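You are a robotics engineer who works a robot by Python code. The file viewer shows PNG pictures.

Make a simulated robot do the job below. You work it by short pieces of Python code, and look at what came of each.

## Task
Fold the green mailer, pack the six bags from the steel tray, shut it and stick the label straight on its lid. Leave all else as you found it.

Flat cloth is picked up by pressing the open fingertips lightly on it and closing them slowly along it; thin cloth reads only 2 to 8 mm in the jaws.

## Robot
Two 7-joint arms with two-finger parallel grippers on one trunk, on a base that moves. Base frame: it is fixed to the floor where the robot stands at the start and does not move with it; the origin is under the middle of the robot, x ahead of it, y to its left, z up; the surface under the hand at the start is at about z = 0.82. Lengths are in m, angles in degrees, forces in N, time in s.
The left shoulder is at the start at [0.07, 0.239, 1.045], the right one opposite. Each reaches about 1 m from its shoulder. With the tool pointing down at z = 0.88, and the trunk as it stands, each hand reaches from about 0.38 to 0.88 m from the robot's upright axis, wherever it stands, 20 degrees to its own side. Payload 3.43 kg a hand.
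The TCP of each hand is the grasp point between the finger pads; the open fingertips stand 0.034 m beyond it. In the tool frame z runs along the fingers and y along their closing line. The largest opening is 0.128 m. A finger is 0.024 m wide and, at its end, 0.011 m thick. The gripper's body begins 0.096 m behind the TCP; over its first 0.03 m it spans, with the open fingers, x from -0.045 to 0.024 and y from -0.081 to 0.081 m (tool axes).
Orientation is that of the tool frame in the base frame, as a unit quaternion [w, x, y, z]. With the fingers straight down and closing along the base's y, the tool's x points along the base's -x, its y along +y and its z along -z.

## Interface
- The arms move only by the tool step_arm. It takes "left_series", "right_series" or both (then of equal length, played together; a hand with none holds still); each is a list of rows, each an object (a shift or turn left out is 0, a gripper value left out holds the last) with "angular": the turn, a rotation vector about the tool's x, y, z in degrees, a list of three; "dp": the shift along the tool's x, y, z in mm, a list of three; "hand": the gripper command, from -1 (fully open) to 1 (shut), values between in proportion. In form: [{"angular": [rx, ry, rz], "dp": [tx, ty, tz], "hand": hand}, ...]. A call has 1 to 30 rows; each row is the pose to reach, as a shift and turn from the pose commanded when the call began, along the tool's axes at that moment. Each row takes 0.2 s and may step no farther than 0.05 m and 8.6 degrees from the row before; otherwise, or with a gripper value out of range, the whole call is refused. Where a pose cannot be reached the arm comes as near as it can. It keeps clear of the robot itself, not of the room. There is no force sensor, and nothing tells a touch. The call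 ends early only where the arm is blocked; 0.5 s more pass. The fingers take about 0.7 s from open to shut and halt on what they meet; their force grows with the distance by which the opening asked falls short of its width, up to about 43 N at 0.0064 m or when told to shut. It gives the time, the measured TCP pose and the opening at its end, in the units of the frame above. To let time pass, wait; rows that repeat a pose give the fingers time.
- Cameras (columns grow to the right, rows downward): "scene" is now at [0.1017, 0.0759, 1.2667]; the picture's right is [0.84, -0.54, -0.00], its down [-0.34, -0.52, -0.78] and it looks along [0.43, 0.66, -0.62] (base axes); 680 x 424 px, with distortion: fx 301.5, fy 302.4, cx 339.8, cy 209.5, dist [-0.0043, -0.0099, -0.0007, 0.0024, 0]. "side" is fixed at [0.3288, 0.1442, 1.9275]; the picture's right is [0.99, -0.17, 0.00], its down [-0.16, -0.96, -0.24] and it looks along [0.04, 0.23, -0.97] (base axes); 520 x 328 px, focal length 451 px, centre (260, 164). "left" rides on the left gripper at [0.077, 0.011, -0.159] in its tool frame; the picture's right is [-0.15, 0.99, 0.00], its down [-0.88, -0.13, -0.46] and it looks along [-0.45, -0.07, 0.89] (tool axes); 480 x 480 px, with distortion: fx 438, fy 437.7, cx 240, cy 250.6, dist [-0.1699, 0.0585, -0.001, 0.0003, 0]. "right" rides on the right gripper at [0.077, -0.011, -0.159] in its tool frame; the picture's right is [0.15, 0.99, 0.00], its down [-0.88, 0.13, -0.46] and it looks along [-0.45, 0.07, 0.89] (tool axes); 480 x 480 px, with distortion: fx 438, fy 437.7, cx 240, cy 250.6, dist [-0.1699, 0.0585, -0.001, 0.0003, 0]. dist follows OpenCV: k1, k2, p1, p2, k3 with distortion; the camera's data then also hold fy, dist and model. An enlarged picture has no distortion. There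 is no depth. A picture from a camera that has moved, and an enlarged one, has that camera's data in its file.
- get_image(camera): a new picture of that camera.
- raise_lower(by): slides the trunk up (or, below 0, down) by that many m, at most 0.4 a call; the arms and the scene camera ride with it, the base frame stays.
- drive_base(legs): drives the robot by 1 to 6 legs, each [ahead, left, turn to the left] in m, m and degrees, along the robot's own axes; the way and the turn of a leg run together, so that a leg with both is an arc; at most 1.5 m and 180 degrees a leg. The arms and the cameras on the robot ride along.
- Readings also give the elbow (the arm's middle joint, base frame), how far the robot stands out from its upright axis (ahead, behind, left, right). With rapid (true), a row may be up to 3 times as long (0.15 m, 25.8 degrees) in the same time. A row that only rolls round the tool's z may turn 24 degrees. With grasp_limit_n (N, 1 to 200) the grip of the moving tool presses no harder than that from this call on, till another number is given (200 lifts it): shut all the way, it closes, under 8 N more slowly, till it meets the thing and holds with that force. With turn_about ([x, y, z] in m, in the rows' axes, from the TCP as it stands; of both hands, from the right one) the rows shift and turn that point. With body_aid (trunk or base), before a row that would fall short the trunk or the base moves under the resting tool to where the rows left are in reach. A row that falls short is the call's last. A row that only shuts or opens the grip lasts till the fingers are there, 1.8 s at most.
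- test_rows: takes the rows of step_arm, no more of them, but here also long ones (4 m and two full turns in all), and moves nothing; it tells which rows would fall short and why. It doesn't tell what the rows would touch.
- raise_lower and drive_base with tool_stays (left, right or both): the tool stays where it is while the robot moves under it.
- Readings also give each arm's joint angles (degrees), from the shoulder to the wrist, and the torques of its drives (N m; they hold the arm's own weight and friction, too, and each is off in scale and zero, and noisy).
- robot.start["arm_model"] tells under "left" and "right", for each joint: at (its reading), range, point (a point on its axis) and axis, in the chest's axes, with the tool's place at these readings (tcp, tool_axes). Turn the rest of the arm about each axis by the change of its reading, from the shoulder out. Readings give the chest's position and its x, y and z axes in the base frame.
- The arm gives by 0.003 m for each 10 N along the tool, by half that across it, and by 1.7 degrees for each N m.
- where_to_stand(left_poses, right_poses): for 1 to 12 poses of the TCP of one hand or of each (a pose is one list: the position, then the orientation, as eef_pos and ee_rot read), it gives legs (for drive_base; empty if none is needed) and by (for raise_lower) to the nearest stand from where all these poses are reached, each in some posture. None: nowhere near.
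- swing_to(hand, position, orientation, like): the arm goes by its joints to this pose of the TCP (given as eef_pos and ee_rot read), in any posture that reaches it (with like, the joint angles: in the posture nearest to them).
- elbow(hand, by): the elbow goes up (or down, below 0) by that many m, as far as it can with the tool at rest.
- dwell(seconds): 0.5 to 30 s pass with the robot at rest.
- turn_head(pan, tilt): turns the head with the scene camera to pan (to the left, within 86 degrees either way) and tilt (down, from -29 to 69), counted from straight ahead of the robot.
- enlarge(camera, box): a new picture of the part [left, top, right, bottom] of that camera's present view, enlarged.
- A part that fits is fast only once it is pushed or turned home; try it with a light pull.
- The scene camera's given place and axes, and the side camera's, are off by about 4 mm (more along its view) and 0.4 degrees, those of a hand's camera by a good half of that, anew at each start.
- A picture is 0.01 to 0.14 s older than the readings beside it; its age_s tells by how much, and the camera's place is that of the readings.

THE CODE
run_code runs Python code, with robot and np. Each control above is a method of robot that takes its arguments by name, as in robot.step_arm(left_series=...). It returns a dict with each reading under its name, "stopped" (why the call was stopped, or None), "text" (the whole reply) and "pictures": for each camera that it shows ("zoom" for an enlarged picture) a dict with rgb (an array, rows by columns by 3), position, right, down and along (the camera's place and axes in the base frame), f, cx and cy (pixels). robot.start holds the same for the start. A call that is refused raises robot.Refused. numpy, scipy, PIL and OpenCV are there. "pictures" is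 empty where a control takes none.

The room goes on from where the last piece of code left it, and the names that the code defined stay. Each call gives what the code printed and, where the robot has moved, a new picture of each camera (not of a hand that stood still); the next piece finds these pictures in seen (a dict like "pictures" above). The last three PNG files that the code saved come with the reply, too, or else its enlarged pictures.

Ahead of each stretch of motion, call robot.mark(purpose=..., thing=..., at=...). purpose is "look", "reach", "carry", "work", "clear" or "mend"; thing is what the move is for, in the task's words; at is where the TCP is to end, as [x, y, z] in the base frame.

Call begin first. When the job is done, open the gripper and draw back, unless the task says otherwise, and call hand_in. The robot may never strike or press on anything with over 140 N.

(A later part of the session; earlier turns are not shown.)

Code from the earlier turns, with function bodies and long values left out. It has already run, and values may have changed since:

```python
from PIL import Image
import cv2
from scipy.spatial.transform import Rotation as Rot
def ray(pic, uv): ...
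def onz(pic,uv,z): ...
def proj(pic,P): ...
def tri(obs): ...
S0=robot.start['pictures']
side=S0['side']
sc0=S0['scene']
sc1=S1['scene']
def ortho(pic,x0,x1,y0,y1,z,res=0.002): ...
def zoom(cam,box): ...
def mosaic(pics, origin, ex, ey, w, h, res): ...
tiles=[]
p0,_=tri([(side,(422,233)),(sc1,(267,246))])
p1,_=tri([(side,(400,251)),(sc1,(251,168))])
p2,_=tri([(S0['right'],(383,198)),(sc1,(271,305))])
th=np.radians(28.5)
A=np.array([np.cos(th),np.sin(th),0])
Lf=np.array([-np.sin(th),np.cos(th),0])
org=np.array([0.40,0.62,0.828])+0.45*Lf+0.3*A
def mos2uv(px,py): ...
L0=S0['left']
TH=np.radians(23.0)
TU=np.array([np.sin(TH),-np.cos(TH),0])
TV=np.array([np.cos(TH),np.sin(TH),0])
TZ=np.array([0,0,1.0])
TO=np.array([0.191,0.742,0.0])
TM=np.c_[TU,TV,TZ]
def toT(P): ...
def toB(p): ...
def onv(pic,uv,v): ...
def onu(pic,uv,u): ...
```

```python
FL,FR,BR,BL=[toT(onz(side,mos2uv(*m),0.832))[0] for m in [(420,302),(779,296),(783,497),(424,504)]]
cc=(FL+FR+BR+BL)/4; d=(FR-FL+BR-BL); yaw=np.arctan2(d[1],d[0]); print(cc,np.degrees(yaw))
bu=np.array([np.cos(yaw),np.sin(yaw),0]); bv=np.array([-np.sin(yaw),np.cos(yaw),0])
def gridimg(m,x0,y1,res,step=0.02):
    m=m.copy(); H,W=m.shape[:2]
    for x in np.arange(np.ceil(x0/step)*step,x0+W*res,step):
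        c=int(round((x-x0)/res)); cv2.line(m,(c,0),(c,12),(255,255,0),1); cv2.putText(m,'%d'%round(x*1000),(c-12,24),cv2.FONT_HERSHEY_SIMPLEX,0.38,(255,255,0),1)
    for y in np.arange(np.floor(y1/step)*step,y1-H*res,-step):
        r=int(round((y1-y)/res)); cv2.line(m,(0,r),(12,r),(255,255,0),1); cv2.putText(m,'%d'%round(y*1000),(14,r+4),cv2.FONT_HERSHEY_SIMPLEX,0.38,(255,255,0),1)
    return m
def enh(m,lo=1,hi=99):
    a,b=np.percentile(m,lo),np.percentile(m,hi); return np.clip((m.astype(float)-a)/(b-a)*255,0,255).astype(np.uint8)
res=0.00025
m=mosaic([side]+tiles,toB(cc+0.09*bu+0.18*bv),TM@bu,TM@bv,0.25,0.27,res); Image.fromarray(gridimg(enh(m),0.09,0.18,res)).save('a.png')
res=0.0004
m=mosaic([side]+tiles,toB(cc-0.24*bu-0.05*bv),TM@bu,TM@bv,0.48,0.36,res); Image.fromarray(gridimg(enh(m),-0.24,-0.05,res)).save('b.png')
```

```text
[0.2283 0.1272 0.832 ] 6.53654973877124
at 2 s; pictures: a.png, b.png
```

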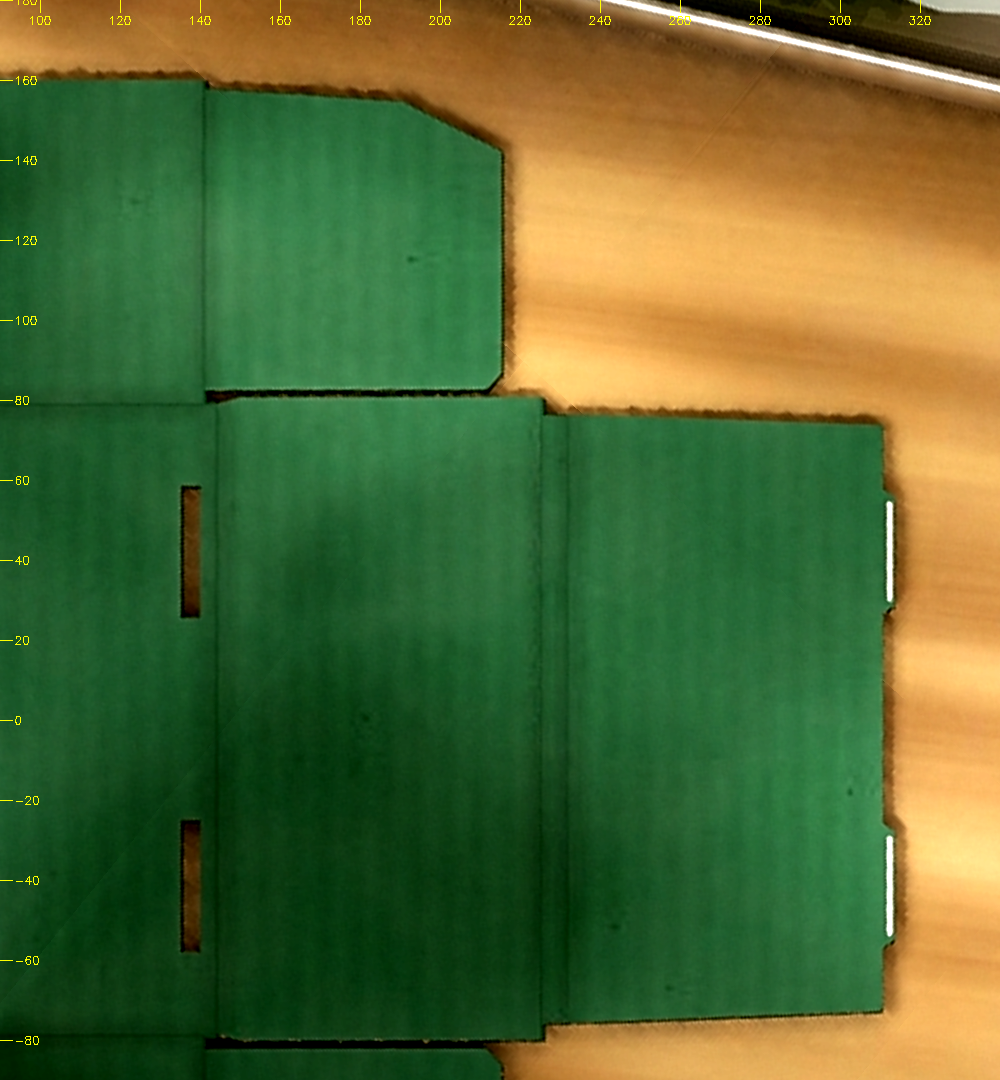

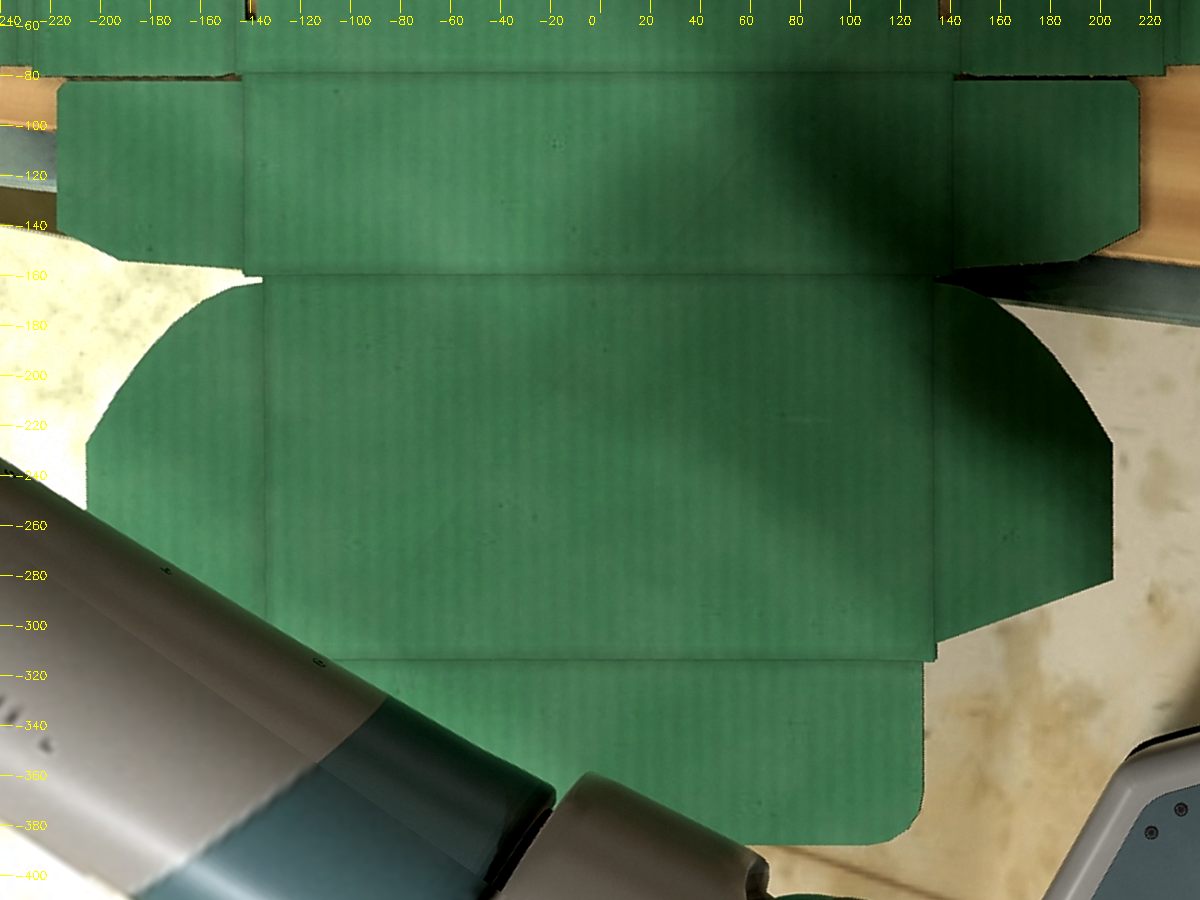

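```python
from scipy.spatial.transform import Slerp
from scipy.optimize import least_squares
rad=np.radians
def Rx(a): return Rot.from_euler('x',a,degrees=True).as_matrix()
def Ry(a): return Rot.from_euler('y',a,degrees=True).as_matrix()
def Rz(a): return Rot.from_euler('z',a,degrees=True).as_matrix()
def Rax(ax,a): ax=np.array(ax,float); return Rot.from_rotvec(ax/np.linalg.norm(ax)*rad(a)).as_matrix()
V=lambda *a: np.array(a,float)
RD=np.c_[[0,-1,0],[-1,0,0],[0,0,-1]].astype(float)   # fingers down, closing along u, camera toward robot (T frame)
def down(yaw=0): return Rz(yaw)@RD
TIP=0.034
ST=dict(robot.start)
def upd(r):
    for k,v in r.items():
        if k not in('pictures',): ST[k]=v
    return r
def q2R(q): return Rot.from_quat([q[1],q[2],q[3],q[0]]).as_matrix()
def R2q(R): q=Rot.from_matrix(R).as_quat(); return [float(q[3]),float(q[0]),float(q[1]),float(q[2])]
def meas(h): return (toT(ST[h+'_eef_pos']), TM.T@q2R(ST[h+'_ee_rot']), float(ST[h+'_finger_gap']))
CMD={h:meas(h) for h in('left','right')}
def sync(*hs):
    for h in hs: m=meas(h); CMD[h]=(m[0],m[1],CMD[h][2])
def ang(Ra,Rb): return np.degrees(np.linalg.norm(Rot.from_matrix(Ra.T@Rb).as_rotvec()))
def lerp(a,b,s):
    return (a[0]+(b[0]-a[0])*s, a[1]@Rot.from_rotvec(Rot.from_matrix(a[1].T@b[1]).as_rotvec()*s).as_matrix(), a[2]+(b[2]-a[2])*s)
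def line(a,b,v=0.03,w=7.0,n=None):
    if n is None: n=int(max(1,np.ceil(max(np.linalg.norm(b[0]-a[0])/v,ang(a[1],b[1])/w))))
    return [lerp(a,b,(i+1)/n) for i in range(n)]
def curve(ps,v=0.035,w=7.5,rnd=0.04,n=None,ease=True):
    # rounded path through poses, even pace, slower first and last row
    dense=[ps[0]]
    cur=ps[0]
    for i in range(1,len(ps)-1):
        a,b,c=ps[i-1],ps[i],ps[i+1]
        la=np.linalg.norm(b[0]-a[0])+1e-9; lc=np.linalg.norm(c[0]-b[0])+1e-9
        rr=rnd[i-1] if isinstance(rnd,(list,tuple)) else rnd
        p=lerp(b,a,min(0.5,rr/la)); q=lerp(b,c,min(0.5,rr/lc))
        dense+=line(cur,p,n=20)
        for s in np.linspace(0,1,13)[1:]: dense.append(lerp(lerp(p,b,s),lerp(b,q,s),s))
        cur=q
    dense+=line(cur,ps[-1],n=20)
    c=np.r_[0,np.cumsum([max(np.linalg.norm(b[0]-a[0])/v,ang(a[1],b[1])/w,abs(a[2]-b[2])/0.035,1e-9) for a,b in zip(dense,dense[1:])])]
    if n is None: n=int(np.ceil(c[-1]+(1.0 if ease else 0)))
    wts=np.ones(n)
    if ease and n>2: wts[0]=wts[-1]=0.5
    out=[]
    for t in np.cumsum(wts)/wts.sum()*c[-1]:
        i=min(len(c)-2,max(0,np.searchsorted(c,t)-1)); out.append(lerp(dense[i],dense[i+1],min(1,(t-c[i])/(c[i+1]-c[i]))))
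    out[-1]=ps[-1]
    return out
def rows_of(ref,path):
    out=[]
    for p,R,g in path:
        out.append(dict(dp=[float(x) for x in ref[1].T@(p-ref[0])*1000],angular=[float(x) for x in np.degrees(Rot.from_matrix(ref[1].T@R).as_rotvec())],hand=float(np.clip(1-2*g/0.128,-1,1))))
    return out
def show():
    for h in('left','right'):
        m=meas(h); c=CMD[h]
        print(h,'p',m[0],'err mm',(m[0]-c[0]).round(4)*1000,'rot err',np.degrees(Rot.from_matrix(m[1]@c[1].T).as_rotvec()).round(1),'gap',m[2],'elbow',toT(ST[h+'_elbow']).round(3),'q',ST[h+'_joint angles'])
def play(left=None,right=None,quiet=False,**kw):
    P={h:list(p) for h,p in(('left',left),('right',right)) if p}
    n=max(len(p) for p in P.values())
    for h in P: P[h]+=[P[h][-1]]*(n-len(P[h]))
    k=int(np.ceil(n/30)); cuts=[round(i*n/k) for i in range(k+1)]
    for a,b in zip(cuts,cuts[1:]):
        r=upd(robot.step_arm(**{h+'_series':rows_of(CMD[h],P[h][a:b]) for h in P},**kw))
        for h in P: CMD[h]=P[h][b-1]
        if r['stopped']:
            print('STOPPED',r['stopped']); print(r['text'][:600]); show()
            for h in P: sync(h)
            raise RuntimeError('stopped')
    if not quiet: show()
    return r
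def test(left=None,right=None):
    P={h:list(p) for h,p in(('left',left),('right',right)) if p}
    n=max(len(p) for p in P.values())
    for h in P: P[h]+=[P[h][-1]]*(n-len(P[h]))
    idx=sorted(set(np.linspace(0,n-1,min(n,30)).round().astype(int)))
    r=robot.test_rows(**{h+'_series':rows_of(CMD[h],[P[h][i] for i in idx]) for h in P})
    print('test:',r['text'][:500]); return r
def mark(purpose,thing,p): robot.mark(purpose=purpose,thing=thing,at=[float(x) for x in toB(p)])
def tippose(tip,R,g,y=0.0,x=0.0): return (np.array(tip,float)-R@V(x,y,TIP),R,g)
# ---- arm model
AM=robot.start['arm_model']
def fk(h,q,chest=None):
    m=AM[h]; R=np.eye(3); t=np.zeros(3); pts=[]
    for i in range(7):
        p=V(*m['point'][i]); pts.append(R@p+t)
        Ri=Rax(m['axis'][i],q[i]-m['at'][i]); t=t+R@(p-Ri@p); R=R@Ri
    pts.append(R@V(*m['tcp'])+t); Rt=R@np.array(m['tool_axes']).T
    cp,cR=chest if chest is not None else (V(*ST['chest position']),np.array(ST['chest axes']).T)
    return toT(np.array(pts)@cR.T+cp), TM.T@cR@Rt
def ik(h,pose,q0,chest=None,wreg=0.0004):
    lo,hi=np.array(AM[h]['range']).T; q0=np.clip(np.array(q0,float),lo+.01,hi-.01)
    def f(q):
        P,R=fk(h,q,chest); return np.r_[(P[-1]-pose[0])*10,Rot.from_matrix(R.T@pose[1]).as_rotvec()*2,(q-q0)*wreg]
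    s=least_squares(f,q0,bounds=(lo,hi),x_scale=50.0,max_nfev=40); return s.x,float(np.linalg.norm(s.fun[:6]))
# ---- box model (box frame: x right, y toward front wall, z up from the inner face of the base)
BOX=dict(c=cc-0.0007*bu,yaw=float(np.degrees(yaw)))
def bR(): return Rz(BOX['yaw'])
def bp(x,y,z=0): return BOX['c']+bR()@V(x,y,z)
def tob(p): return (np.array(p)-BOX['c'])@bR()
def bdown(yaw=0): return Rz(BOX['yaw']+yaw)@RD
ANG=dict(F=0,B=0,eFR=0,eFL=0,eBR=0,eBL=0,oR=0,sR=0,iR=0,oL=0,sL=0,iL=0,lid=0,dR=0,dL=0,tuck=0)
def panels(A=None):
    A={**ANG,**(A or {})}; out={}
    def fold(T,p,ax,a):
        R=Rax(ax,a); p=V(*p); return (T[0]@R,T[1]+T[0]@(p-R@p))
    def put(n,T,pts): out[n]=np.array([T[0]@V(x,y,0)+T[1] for x,y in pts])
    I=(bR(),BOX['c'])
    put('base',I,[(-.145,-.079),(.145,-.079),(.145,.079),(-.145,.079)])
    for s,n in((1,'F'),(-1,'B')):
        T=fold(I,(0,s*.079,0),(s,0,0),A[n]); put(n,T,[(-.142,s*.079),(.142,s*.079),(.142,s*.160),(-.142,s*.160)])
        for t,m in((1,'R'),(-1,'L')):
            E=fold(T,(t*.142,0,0),(0,-t,0),A['e'+n+m]); put('e'+n+m,E,[(t*x,s*y) for x,y in[(.142,.0825),(.213,.0825),(.2165,.086),(.2165,.142),(.191,.155),(.142,.158)]])
    Ld=fold(T,(0,-.160,0),(-1,0,0),A['lid']); put('lid',Ld,[(-.134,-.160),(.134,-.160),(.134,-.314),(-.134,-.314)])
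    put('tuck',fold(Ld,(0,-.314,0),(-1,0,0),A['tuck']),[(-.13,-.314),(.13,-.314),(.13,-.372),(.124,-.383),(.112,-.388),(-.112,-.388),(-.124,-.383),(-.13,-.372)])
    for t,m in((1,'R'),(-1,'L')):
        put('d'+m,fold(Ld,(t*.134,0,0),(0,-t,0),A['d'+m]),[(t*x,y) for x,y in[(.134,-.163),(.150,-.166),(.170,-.179),(.190,-.202),(.2055,-.227),(.2055,-.282),(.134,-.307)]])
        O=fold(I,(t*.145,0,0),(0,-t,0),A['o'+m]); put('o'+m,O,[(t*.145,-.0805),(t*.226,-.0805),(t*.226,.0805),(t*.145,.0805)])
        S=fold(O,(t*.226,0,0),(0,-t,0),A['s'+m]); N=fold(S,(t*.2325,0,0),(0,-t,0),A['i'+m])
        put('i'+m,N,[(t*.2325,-.076),(t*.311,-.0735),(t*.311,.0735),(t*.2325,.076)])
        for s in(1,-1): put('slot%s%d'%(m,s),I,[(t*.136,s*.0255),(t*.141,s*.0255),(t*.141,s*.0585),(t*.136,s*.0585)])
    return out
def overlay(pic,A=None,scale=1,only=None,col=(255,255,0)):
    im=cv2.resize(np.ascontiguousarray(pic['rgb']),None,fx=scale,fy=scale,interpolation=cv2.INTER_CUBIC) if scale!=1 else np.ascontiguousarray(pic['rgb']).copy()
    for n,P in panels(A).items():
        if only and n not in only: continue
        for a,b in zip(P,np.roll(P,-1,0)):
            Q=toB(np.linspace(a,b,12)); rel=Q-pic['position']; zz=rel@pic['along']
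            ok=(zz>0.02)&(np.linalg.norm(rel,axis=1)<zz*(1.8 if pic['f']<320 else 1.35) if 'dist' in pic else zz>0.02)
            if ok.sum()<2: continue
            uv=(proj(pic,Q[ok])+0.5)*scale-0.5
            cv2.polylines(im,[np.round(uv*16).astype(np.int32)],False,col,1,cv2.LINE_AA,4)
    return im
def save(im,n='a.png'): Image.fromarray(im).save(n)
def pT(pic,uv,z): return toT(onz(pic,uv,z))
def triT(obs): X,e=tri(obs); return toT(X),np.round(e,4)
def prT(pic,P): return proj(pic,toB(P))
for h in('left','right'): print(fk(h,ST[h+'_joint angles'])[0][[1,3,5,7]],meas(h)[0])
save(overlay(L0,scale=2),'a.png'); save(overlay(sc0,scale=2),'b.png')
```

```text
[[ 0.4159 -0.3082  1.0447]
 [ 0.0384 -0.1207  1.1276]
 [ 0.2019  0.1579  1.2273]
 [ 0.2016  0.1589  0.9913]] [0.2011 0.1632 0.9875]
[[ 0.8567 -0.4953  1.0446]
 [ 1.0706 -0.1248  1.0855]
 [ 0.8004  0.0154  1.2329]
 [ 0.8004  0.016   0.997 ]] [0.7996 0.0194 0.9949]
at 2 s; pictures: a.png, b.png
```

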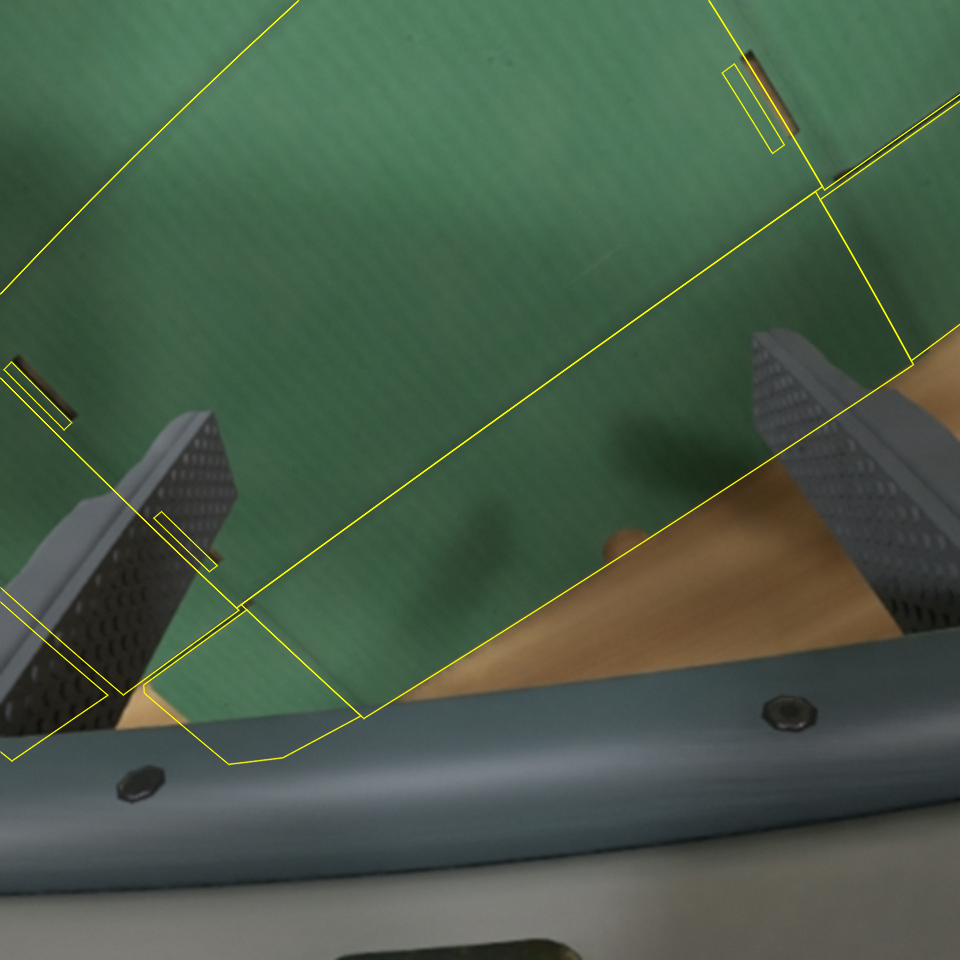

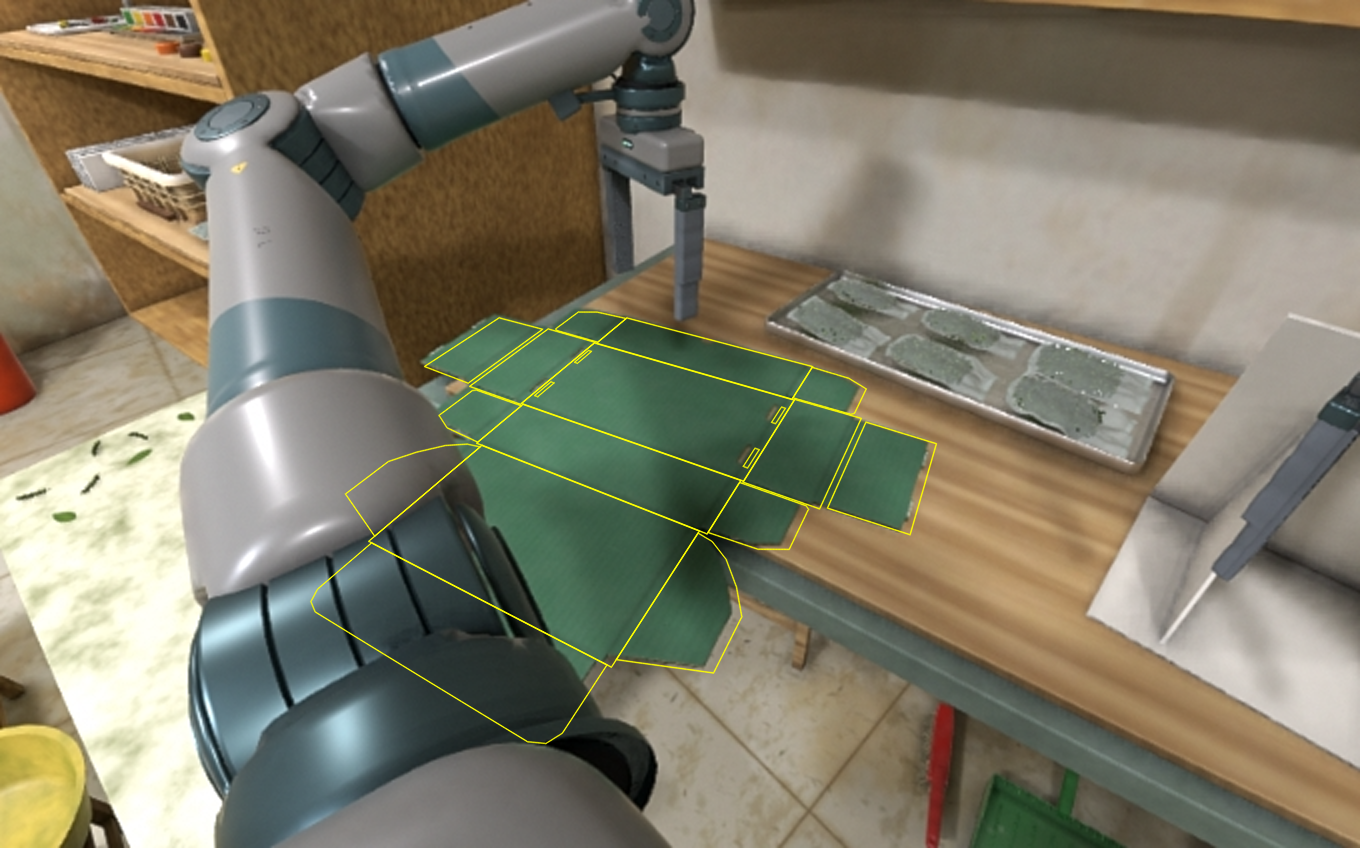

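```python
def leg_to(uv,head):
    x,y,h=ST['robot x, y, heading']; d=toB([uv[0],uv[1],0])[:2]-V(x,y); t=head-h
    a=rad(h+t/2); k=np.sinc(rad(t)/2/np.pi)
    return [float((d[0]*np.cos(a)+d[1]*np.sin(a))/k),float((-d[0]*np.sin(a)+d[1]*np.cos(a))/k),float(t)]
leg=leg_to((0.32,-0.48),29.0); print(leg)
mark('reach','green mailer',meas('left')[0])
r=upd(robot.drive_base(legs=[leg],tool_stays='both')); print(r['stopped'])
r=upd(robot.raise_lower(by=0.18,tool_stays='both')); print(r['stopped'])
r=upd(robot.turn_head(pan=0,tilt=46)); print(r['text'])
show()
```

```text
[-0.054072507141156294, 0.2870837441455283, 29.0]
None
None
time: 10.3
left_eef_pos: [0.4196, 0.6191, 0.9879]
left_ee_rot: [-0.001, -0.002, 1.0, 0.0]
left_finger_gap: 0.1281
left_joint angles: [-54.2, 146.5, 34.6, 104.6, 115.6, -53.6, 29.7]
left_joint torques: [24.07, 1.95, 6.87, -4.6, -0.24, 0.1, 0.2]
left_elbow: [0.1563, 0.7313, 1.4141]
right_eef_pos: [0.5221, 0.0118, 0.9959]
right_ee_rot: [-0.001, 0.0, 1.0, -0.001]
right_finger_gap: 0.1281
right_joint angles: [77.6, 61.6, -72.1, 121.0, -91.7, 98.9, -103.3]
right_joint torques: [17.16, 2.67, 9.04, 1.52, 0.09, 0.13, 0.22]
right_elbow: [0.4089, -0.3055, 1.1831]
trunk travel left (down, up): [-0.705, 0.235]
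robot x, y, heading: [-0.0583, 0.1709, 18.4]
stands out: [0.659, 0.299, 0.546, 0.68]
chest position: [-0.0578, 0.1734, 1.2203]
chest axes: [[0.9491, 0.315, -0.0039], [-0.315, 0.9491, 0.0005], [0.0038, 0.0007, 1.0]]
head pan, tilt: [-0.1, 45.9]
left p [0.2025 0.1624 0.9879] err mm [ 1.4 -0.8  0.4] rot err [0.  0.  0.2] gap 0.1281 elbow [-0.004 -0.036  1.414] q [-54.2, 146.5, 34.6, 104.6, 115.6, -53.6, 29.7]
right p [0.8015 0.0195 0.9959] err mm [1.9 0.1 1. ] rot err [0. 0. 0.] gap 0.1281 elbow [ 1.049 -0.209  1.183] q [77.6, 61.6, -72.1, 121.0, -91.7, 98.9, -103.3]
at 10 s; pictures: scene, side
```

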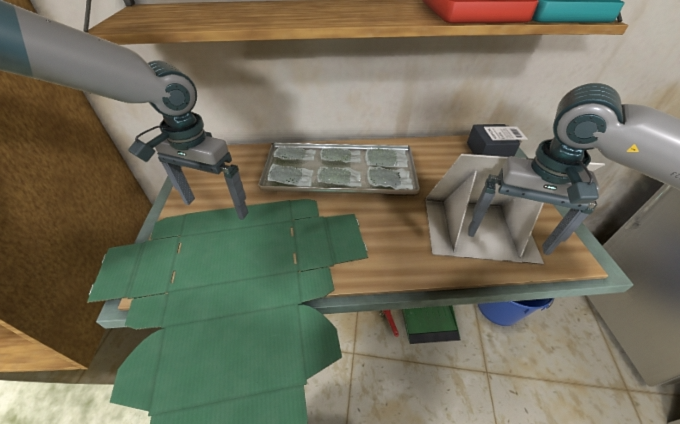

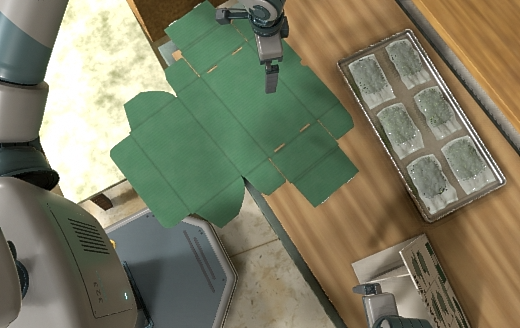

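```python
S2=dict(seen); sc2=S2['scene']
print(toT(V(*ST['robot x, y, heading'][:2],0)), toT(sc2['position']))
ZL=zoom('scene',[450,105,560,175])
ZT=zoom('scene',[250,130,430,205])
save(overlay(sc2,scale=2),'a.png'); save(ZL['rgb'],'b.png'); save(ZT['rgb'],'c.png')
sync('left','right')
for h in ('left','right'):
    for q0 in ([90,40,-70,100,80,-80,0],[90,40,70,100,-80,80,0],[90,40,-70,100,-80,80,0],[90,40,70,100,80,-80,0]):
        q,e=ik(h,(bp(-0.07 if h=='left' else 0.07,0,0.04),bdown(-90 if h=='left' else 90),0),q0); print(h,q.round(0),round(e,4),fk(h,q)[0][3])
```

```text
[ 0.4283 -0.4526  0.    ] [ 0.4372 -0.3193  1.4321]
left [ 74.  55. -86. 110.  78. -84. -24.] 0.0001 [-0.1144 -0.0768  1.149 ]
left [115. -19. 147. 110.  77.  39.  28.] 0.0017 [0.3461 0.0093 1.3666]
left [  67.   54.  -76.  110. -104.   89.  155.] 0.0011 [-0.1124 -0.0835  1.1198]
left [  39.   41.  -34.  110.   59. -115.  -36.] 0.0005 [-0.0541 -0.1115  0.9809]
right [ 78.  -8. -90.  70.  78. -88. -23.] 0.0005 [0.6112 0.0111 1.1292]
right [ 77. -23. 147.   2.  54.  94.  99.] 1.4688 [ 0.5527 -0.0081  1.1048]
right [  73.   -9.  -83.   70. -110.   93.  156.] 0.0009 [0.6083 0.003  1.0995]
right [  57.  -14.  -57.   70.   42. -111.  -36.] 0.0006 [ 0.5684 -0.0429  1.0122]
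at 10 s; pictures: a.png, b.png, c.png
```

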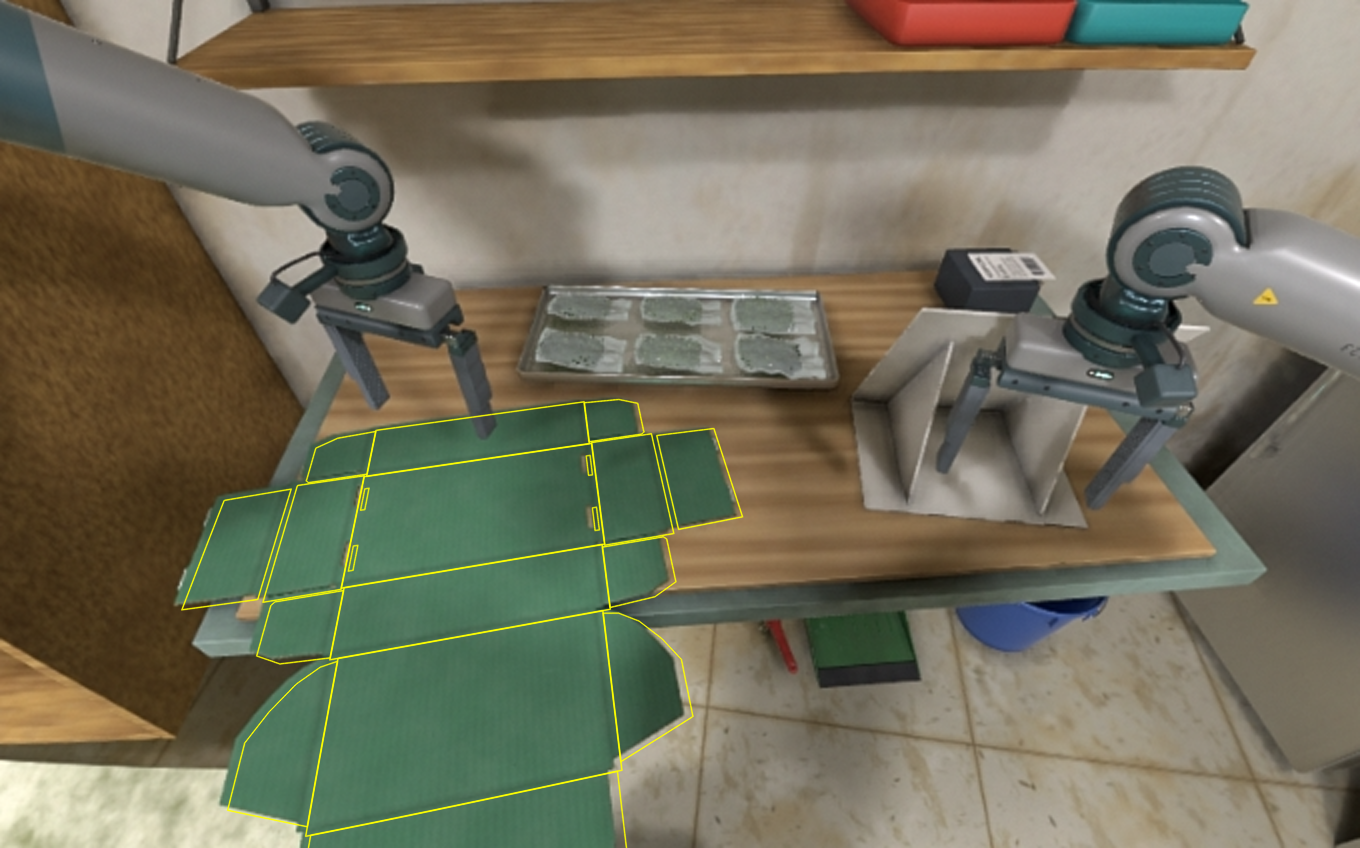

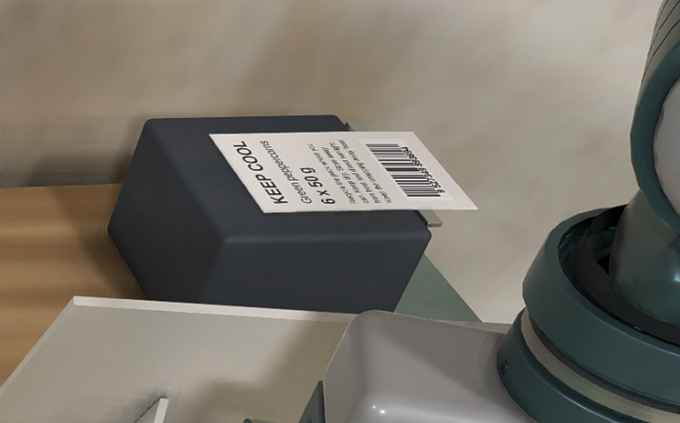

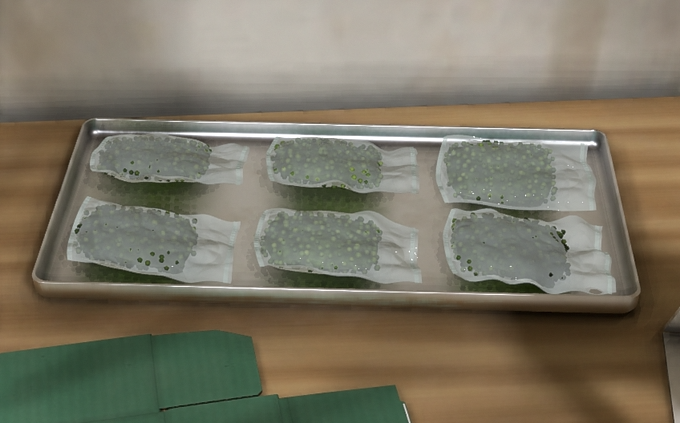

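```python
BOX['c']=BOX['c']-0.006*bu
RH_L=bR()@Ry(-18)@down(-90)     # left hold-down: leans out to the left
pre=tippose(bp(-0.06,-0.01,0.085),RH_L,0.128)
print(pre[0], RH_L[:,2])
q0=V(*ST['left_joint angles'])
qL,e=ik('left',pre,[100,50,-100,105,75,-70,-20]); print(qL,e,fk('left',qL)[0][[3,5]])
for s in np.linspace(0,1,9):
    P,R=fk('left',q0+(qL-q0)*s); print(round(s,2),P[3].round(2),P[5].round(2),P[7].round(2),R[:,2].round(2))
print('shelf',triT([(sc1,(402,50)),(sc2,(1254/2,47/2))]),triT([(sc1,(401,58)),(sc2,(1247/2,68/2))]), onv(sc2,[(176/2,66/2)],0.36))
print('unit',onu(sc2,[(0,640/2),(172/2,738/2)],-0.27), toT(onz(sc2,[(172/2,738/2)],0.0)), toT(onz(S2['side'],[(127,0),(166,70)],0.0)))
```

```text
[0.1527 0.1085 0.9493] [ 0.307   0.0352 -0.9511]
[  91.9993   65.5017 -100.2896  113.1275   97.5067  -66.5258  -33.8739] 0.00021942355108317454 [[-0.1633 -0.129   1.2235]
 [ 0.0803  0.1001  1.1738]]
0.0 [ 0.   -0.03  1.41] [0.2  0.16 1.23] [0.2  0.16 0.99] [-0.  0. -1.]
0.12 [-0.07 -0.13  1.46] [0.06 0.13 1.3 ] [0.04 0.16 1.06] [-0.09  0.12 -0.99]
0.25 [-0.14 -0.23  1.45] [-0.06  0.07  1.32] [-0.08  0.11  1.09] [-0.09  0.17 -0.98]
0.38 [-0.19 -0.3   1.4 ] [-0.14  0.01  1.29] [-0.14  0.06  1.06] [-0.    0.19 -0.98]
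0.5 [-0.22 -0.34  1.33] [-0.17 -0.02  1.23] [-0.14  0.03  1.  ] [ 0.14  0.19 -0.97]
0.62 [-0.23 -0.33  1.25] [-0.15 -0.01  1.17] [-0.08  0.03  0.95] [ 0.29  0.17 -0.94]
0.75 [-0.22 -0.27  1.2 ] [-0.09  0.03  1.14] [0.01 0.06 0.92] [ 0.39  0.12 -0.91]
0.88 [-0.2  -0.2   1.19] [-0.    0.07  1.14] [0.09 0.09 0.93] [ 0.4   0.06 -0.91]
1.0 [-0.16 -0.13  1.22] [0.08 0.1  1.17] [0.15 0.11 0.95] [ 0.31  0.04 -0.95]
shelf (array([1.1241, 0.3692, 1.2449]), array([0.0004, 0.0004])) (array([1.1112, 0.3504, 1.2291]), array([0.0002, 0.0002])) [[0.003  0.36   1.2555]]
unit [[-0.27    0.0011  0.8188]
 [-0.27   -0.0021  0.5044]] [[-0.6545  0.1704  0.    ]] [[-0.8233  0.0443 -0.    ]
 [-0.4033  0.0206 -0.    ]]
at 10 s; pictures: none, as the robot has not moved
```

```python
def envelope(h,q,chest=None):
    P,R=fk(h,q,chest); t=P[7]
    pts=[(t+R@V(x,y,z),0.005) for x in(-.045,.03) for y in(-.085,.085) for z in(-.096,-.15)]+[(t+R@V(0,y,.034),0.012) for y in(-.07,.07)]+[(t+R@V(.09,0,-.17),0.035),(P[5],0.062)]
    pts+=[(P[3]+(P[5]-P[3])*s,0.065) for s in np.linspace(0,1,6)]+[(P[1]+(P[3]-P[1])*s,0.075) for s in np.linspace(0.3,1,4)]
    return pts
OBST={'unit':(V(-1.2,-0.01,0),V(-0.26,0.7,2.0)),'shelf':(V(-0.01,0.345,1.222),V(1.13,0.7,1.26)),'stand':(V(0.70,0.07,0.8),V(0.99,0.28,1.10)),'wall':(V(-2,0.62,0),V(3,1,3))}
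def clear(h,q,chest=None):
    out={}
    for n,(a,b) in OBST.items():
        out[n]=min(np.linalg.norm(np.maximum(0,np.maximum(a-p,p-b)))-r for p,r in envelope(h,q,chest))
    return out
for tgt in [(0.16,0.11,0.98),(0.25,0.0,1.0),(0.25,0.1,1.0),(0.2,-0.08,1.0),(0.3,-0.05,1.0)]:
  for yw in (-90,-45):
    for like in ([40,55,-50,105,80,-100,-20],[70,50,-80,105,75,-80,-20]):
        q1,e=ik('left',(V(*tgt),bdown(yw),0),like)
        cl=[];dev=[]
        for s in np.linspace(0,1,17):
            q=q0+(q1-q0)*s; cl.append(clear('left',q)['unit']); P,_=fk('left',q); a=meas('left')[0]; b=V(*tgt); u=np.clip((P[7]-a)@(b-a)/((b-a)@(b-a)),0,1); dev.append((np.linalg.norm(P[7]-a-u*(b-a)),P[7][2]))
        print(tgt,yw,q1.round(0),round(e,3),'clear',round(min(cl),3),'dev',round(max(d[0] for d in dev),3),'zmin',round(min(d[1] for d in dev),3))
```

```text
(0.16, 0.11, 0.98) -90 [  60.   50.  -49.  114.   79. -113.  -24.] 0.0 clear 0.041 dev 0.301 zmin 0.935
(0.16, 0.11, 0.98) -90 [ 80.  56. -78. 114.  87. -96. -22.] 0.0 clear 0.029 dev 0.311 zmin 0.932
(0.16, 0.11, 0.98) -45 [  58.   49.  -46.  114.   78. -115.   21.] 0.0 clear 0.045 dev 0.3 zmin 0.935
(0.16, 0.11, 0.98) -45 [ 80.  56. -77. 114.  87. -96.  23.] 0.0 clear 0.029 dev 0.31 zmin 0.932
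(0.25, 0.0, 1.0) -90 [  64.   43.  -54.  134.   88. -115.    5.] 0.0 clear 0.095 dev 0.302 zmin 0.944
(0.25, 0.0, 1.0) -90 [ 83.  49. -79. 134.  91. -97.   5.] 0.0 clear 0.082 dev 0.311 zmin 0.947
(0.25, 0.0, 1.0) -45 [  64.   43.  -54.  134.   88. -115.   50.] 0.001 clear 0.094 dev 0.302 zmin 0.944
(0.25, 0.0, 1.0) -45 [ 84.  49. -79. 134.  91. -97.  50.] 0.001 clear 0.081 dev 0.311 zmin 0.947
(0.25, 0.1, 1.0) -90 [  66.   40.  -54.  116.   81. -115.  -11.] 0.0 clear 0.049 dev 0.344 zmin 0.925
(0.25, 0.1, 1.0) -90 [ 83.  46. -78. 116.  89. -98.  -9.] 0.0 clear 0.042 dev 0.344 zmin 0.929
(0.25, 0.1, 1.0) -45 [  66.   40.  -54.  116.   81. -115.   34.] 0.0 clear 0.047 dev 0.344 zmin 0.925
(0.25, 0.1, 1.0) -45 [ 83.  46. -78. 116.  89. -98.  36.] 0.0 clear 0.037 dev 0.344 zmin 0.929
(0.2, -0.08, 1.0) -90 [  61.   53.  -51.  144.   96. -112.    8.] 0.162 clear 0.093 dev 0.242 zmin 0.971
(0.2, -0.08, 1.0) -90 [ 85.  59. -81. 144.  96. -95.   6.] 0.162 clear 0.074 dev 0.263 zmin 0.969
(0.2, -0.08, 1.0) -45 [  62.   54.  -52.  144.   96. -111.   53.] 0.162 clear 0.091 dev 0.243 zmin 0.971
(0.2, -0.08, 1.0) -45 [ 86.  59. -82. 144.  96. -94.  51.] 0.161 clear 0.074 dev 0.263 zmin 0.968
(0.3, -0.05, 1.0) -90 [  67.   36.  -59.  140.   91. -115.   21.] 0.0 clear 0.102 dev 0.298 zmin 0.935
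(0.3, -0.05, 1.0) -90 [ 85.  41. -81. 140.  92. -96.  20.] 0.0 clear 0.088 dev 0.299 zmin 0.944
(0.3, -0.05, 1.0) -45 [  67.   36.  -59.  140.   91. -115.   66.] 0.001 clear 0.102 dev 0.298 zmin 0.935
(0.3, -0.05, 1.0) -45 [ 86.  41. -82. 140.  92. -96.  65.] 0.001 clear 0.088 dev 0.299 zmin 0.944
at 10 s; pictures: none, as the robot has not moved
```

```python
tgt=(V(0.17,0.05,0.99),RH_L,0.128)
qL,e=ik('left',tgt,[90,55,-95,115,90,-75,-10]); print(qL,e)
mark('reach','green mailer',tgt[0])
try:
    r=upd(robot.swing_to(hand='left',position=toB(tgt[0]).tolist(),orientation=R2q(TM@tgt[1]),like=[float(x) for x in qL]))
    print(r['text']); CMD['left']=tgt; show()
except robot.Refused as ex: print('refused',ex)
```

```text
[ 90.7216  69.3985 -92.0868 125.0308  96.7935 -72.0632 -24.4477] 0.00014497112035444983
time: 17.6
left_eef_pos: [0.3047, 0.6063, 0.9886]
left_ee_rot: [0.137, 0.497, 0.853, -0.08]
left_finger_gap: 0.1281
left_joint angles: [86.2, 69.4, -87.6, 125.4, 95.3, -73.0, -23.9]
left_joint torques: [15.87, -2.22, 8.58, -1.43, -0.17, 0.32, 0.16]
left_elbow: [-0.0214, 0.8475, 1.216]
right_eef_pos: [0.5233, 0.014, 0.9954]
right_ee_rot: [-0.001, 0.0, 1.0, -0.001]
right_finger_gap: 0.1281
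right_joint angles: [77.3, 61.6, -72.9, 120.9, -92.2, 98.2, -103.4]
right_joint torques: [16.61, 2.23, 8.43, 1.23, -0.1, 0.3, 0.2]
right_elbow: [0.4104, -0.306, 1.1865]
trunk travel left (down, up): [-0.705, 0.235]
robot x, y, heading: [-0.0583, 0.1709, 18.4]
stands out: [0.566, 0.299, 0.702, 0.679]
chest position: [-0.0577, 0.1739, 1.2281]
chest axes: [[0.9491, 0.315, -0.0032], [-0.315, 0.9491, -0.0001], [0.003, 0.0011, 1.0]]
head pan, tilt: [-0.1, 45.9]
left p [0.1693 0.0516 0.9886] err mm [-0.7  1.6 -1.4] rot err [ 0.  -0.3  0. ] gap 0.1281 elbow [-0.18  -0.154  1.216] q [86.2, 69.4, -87.6, 125.4, 95.3, -73.0, -23.9]
right p [0.8    0.0214 0.9954] err mm [-1.6  2.  -0.5] rot err [0. 0. 0.] gap 0.1281 elbow [ 1.05  -0.208  1.186] q [77.3, 61.6, -72.9, 120.9, -92.2, 98.2, -103.4]
at 18 s; pictures: scene, left, side
```

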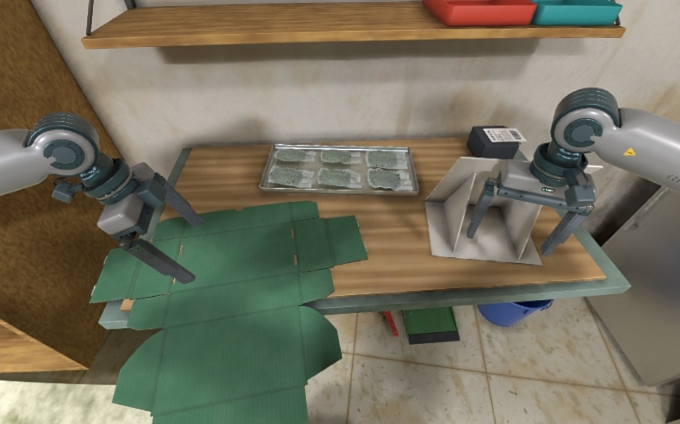

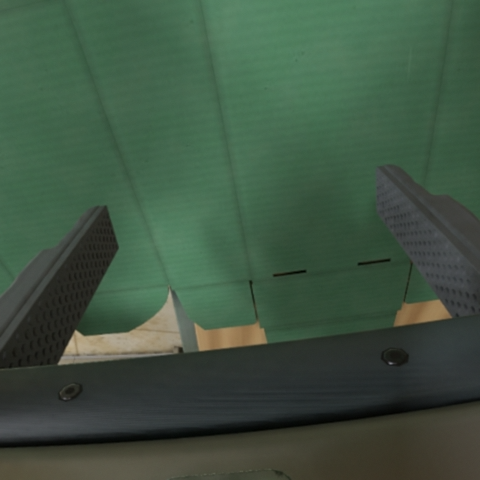

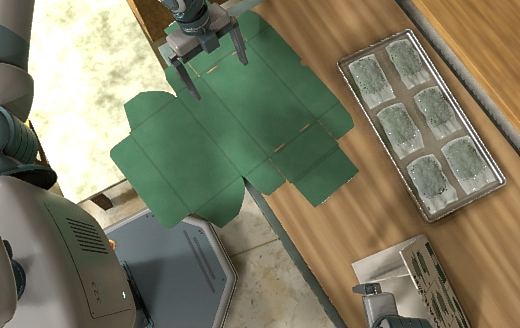

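```python
def simul(h,path,step=1,verbose=True):
    q=V(*ST[h+'_joint angles']); cl={}; out=[]
    for i,p in enumerate(path[::step]+[path[-1]]):
        q,e=ik(h,p,q); c=clear(h,q); out.append(q)
        for k in c: cl[k]=min(cl.get(k,9),c[k])
        if e>0.01: print('ik err',i,e,q.round(0))
    if verbose: print(h,'end q',q.round(0),'elbow',fk(h,q)[0][3].round(3),{k:round(float(v),3) for k,v in cl.items()})
    return out
RH_R=bR()@Ry(15)@down(180)
def lowtip(P,R,g):
    # pose whose lowest fingertip corner is at height P[2], tip centre above P
    c=[R@V(x,y,0) for x in(-.012,.012) for y in(-g/2-.011,g/2+.011)]
    dz=-min(k[2] for k in c); return tippose(np.array(P)+V(0,0,dz),R,g)
a=CMD['right']
pR=curve([a,(V(0.62,-0.02,1.0),down(-45),0.09),(V(0.42,0.05,0.98),bR()@Ry(8)@down(-140),0.0),lowtip(bp(0.06,-0.015,0.04),RH_R,0),lowtip(bp(0.06,-0.015,0.012),RH_R,0)],v=0.035,w=8)
RW_L=bR()@Rx(-3)@down(-90)
def padpose(P,R,g,side): return tippose(P,R,g,y=side*g/2)   # P = middle of the pad's tip edge
pL=curve([CMD['left'],padpose(bp(-0.06,0.168,0.07),RW_L,0.128,1),padpose(bp(-0.06,0.168,0.02),RW_L,0.128,1)],v=0.02,w=5)
print(len(pR),len(pL),RW_L[:,1]); simul('right',pR,2); simul('left',pL,2); test(left=pL,right=pR)
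```

```text
23 13 [-0.1137  0.9921 -0.0523]
right end q [  67.   -1.  -77.   80. -109.   85.   66.] elbow [ 0.662 -0.005  1.069] {'unit': 0.464, 'shelf': 0.163, 'stand': -0.009, 'wall': 0.371}
left end q [ 83.  45. -95.  85.  89. -81. -39.] elbow [-0.06  -0.022  1.188] {'unit': 0.074, 'shelf': 0.063, 'stand': 0.487, 'wall': 0.293}
test: every row is in reach
at 18 s; pictures: scene, side
```

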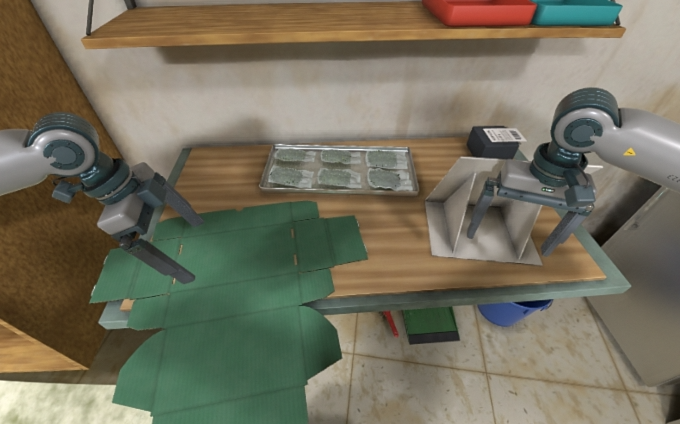

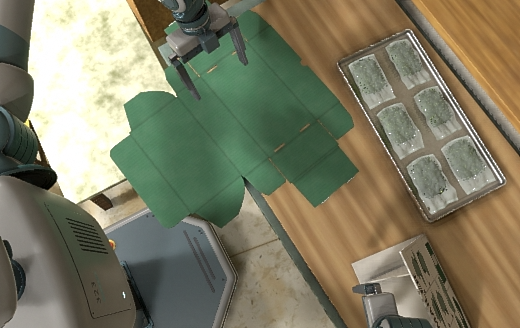

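```python
OBST['stand']=(V(0.705,0.095,0.8),V(0.99,0.28,1.10))
mark('reach','green mailer',pL[-1][0])
r=play(left=[CMD['left']]*6+pL,right=pR)
```

```text
left p [0.1508 0.2241 0.8863] err mm [ 0.8 -0.7 -3. ] rot err [ 0.  -0.3  0.1] gap 0.1281 elbow [-0.065 -0.021  1.192] q [84.0, 45.6, -95.8, 86.1, 88.8, -81.2, -38.1]
right p [0.2893 0.1197 0.8798] err mm [-2.4  0.3  0.1] rot err [ 0. -0.  0.] gap 0.0 elbow [0.667 0.003 1.088] q [70.1, -0.5, -80.3, 81.1, -106.0, 82.2, 67.5]
at 24 s; pictures: scene, right, left, side
```

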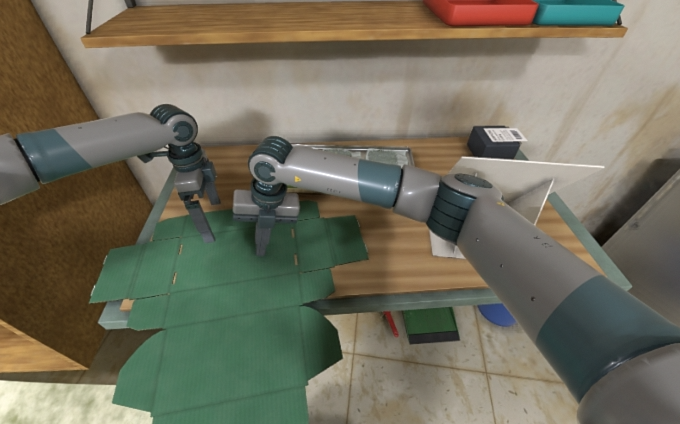

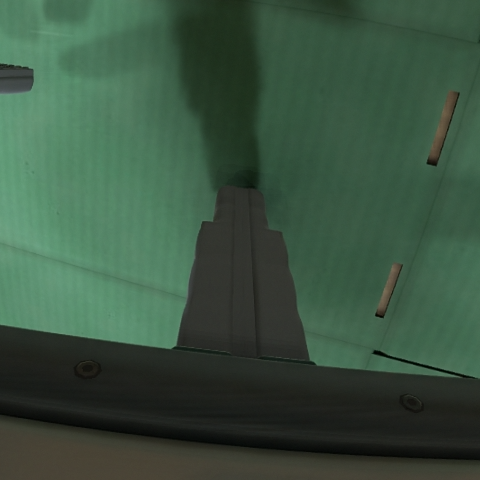

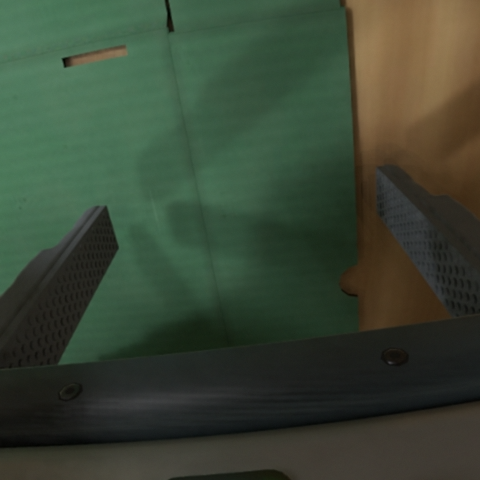

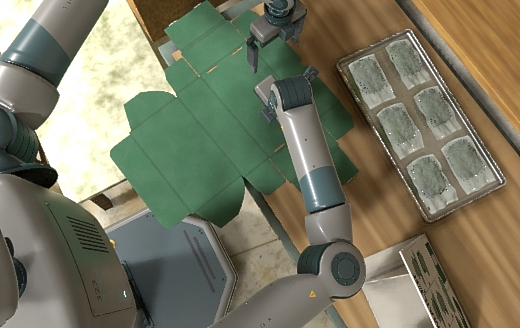

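```python
S3=dict(seen)
def drawtips(im,pic,h,scale=1,col=(255,0,255)):
    p,R,g=meas(h)
    for s in(1,-1):
        Q=[p+R@V(x,s*(g/2+d),z) for x,d,z in[(.012,0,0),(.012,0,TIP),(-.012,0,TIP),(-.012,0,0)]]
        Q2=[p+R@V(x,s*(g/2+d),z) for x,d,z in[(.012,0,TIP),(.012,0.011,TIP)]]
        for q in(Q,Q2):
            uv=(prT(pic,q)+0.5)*scale-0.5
            cv2.polylines(im,[np.round(uv*16).astype(np.int32)],False,col,1,cv2.LINE_AA,4)
    return im
zl=zoom('left',[310,140,430,310]); zr=zoom('right',[190,150,290,250]); zl2=zoom('left',[50,170,150,270])
save(np.hstack([drawtips(overlay(zl),zl,'left'),drawtips(overlay(zl2),zl2,'left'),drawtips(overlay(zr),zr,'right')]),'a.png')
save(drawtips(overlay(S3['left'],scale=2),S3['left'],'left',2),'b.png'); save(drawtips(overlay(S3['right'],scale=2),S3['right'],'right',2),'c.png')
```

```text
at 24 s; pictures: a.png, b.png, c.png
```

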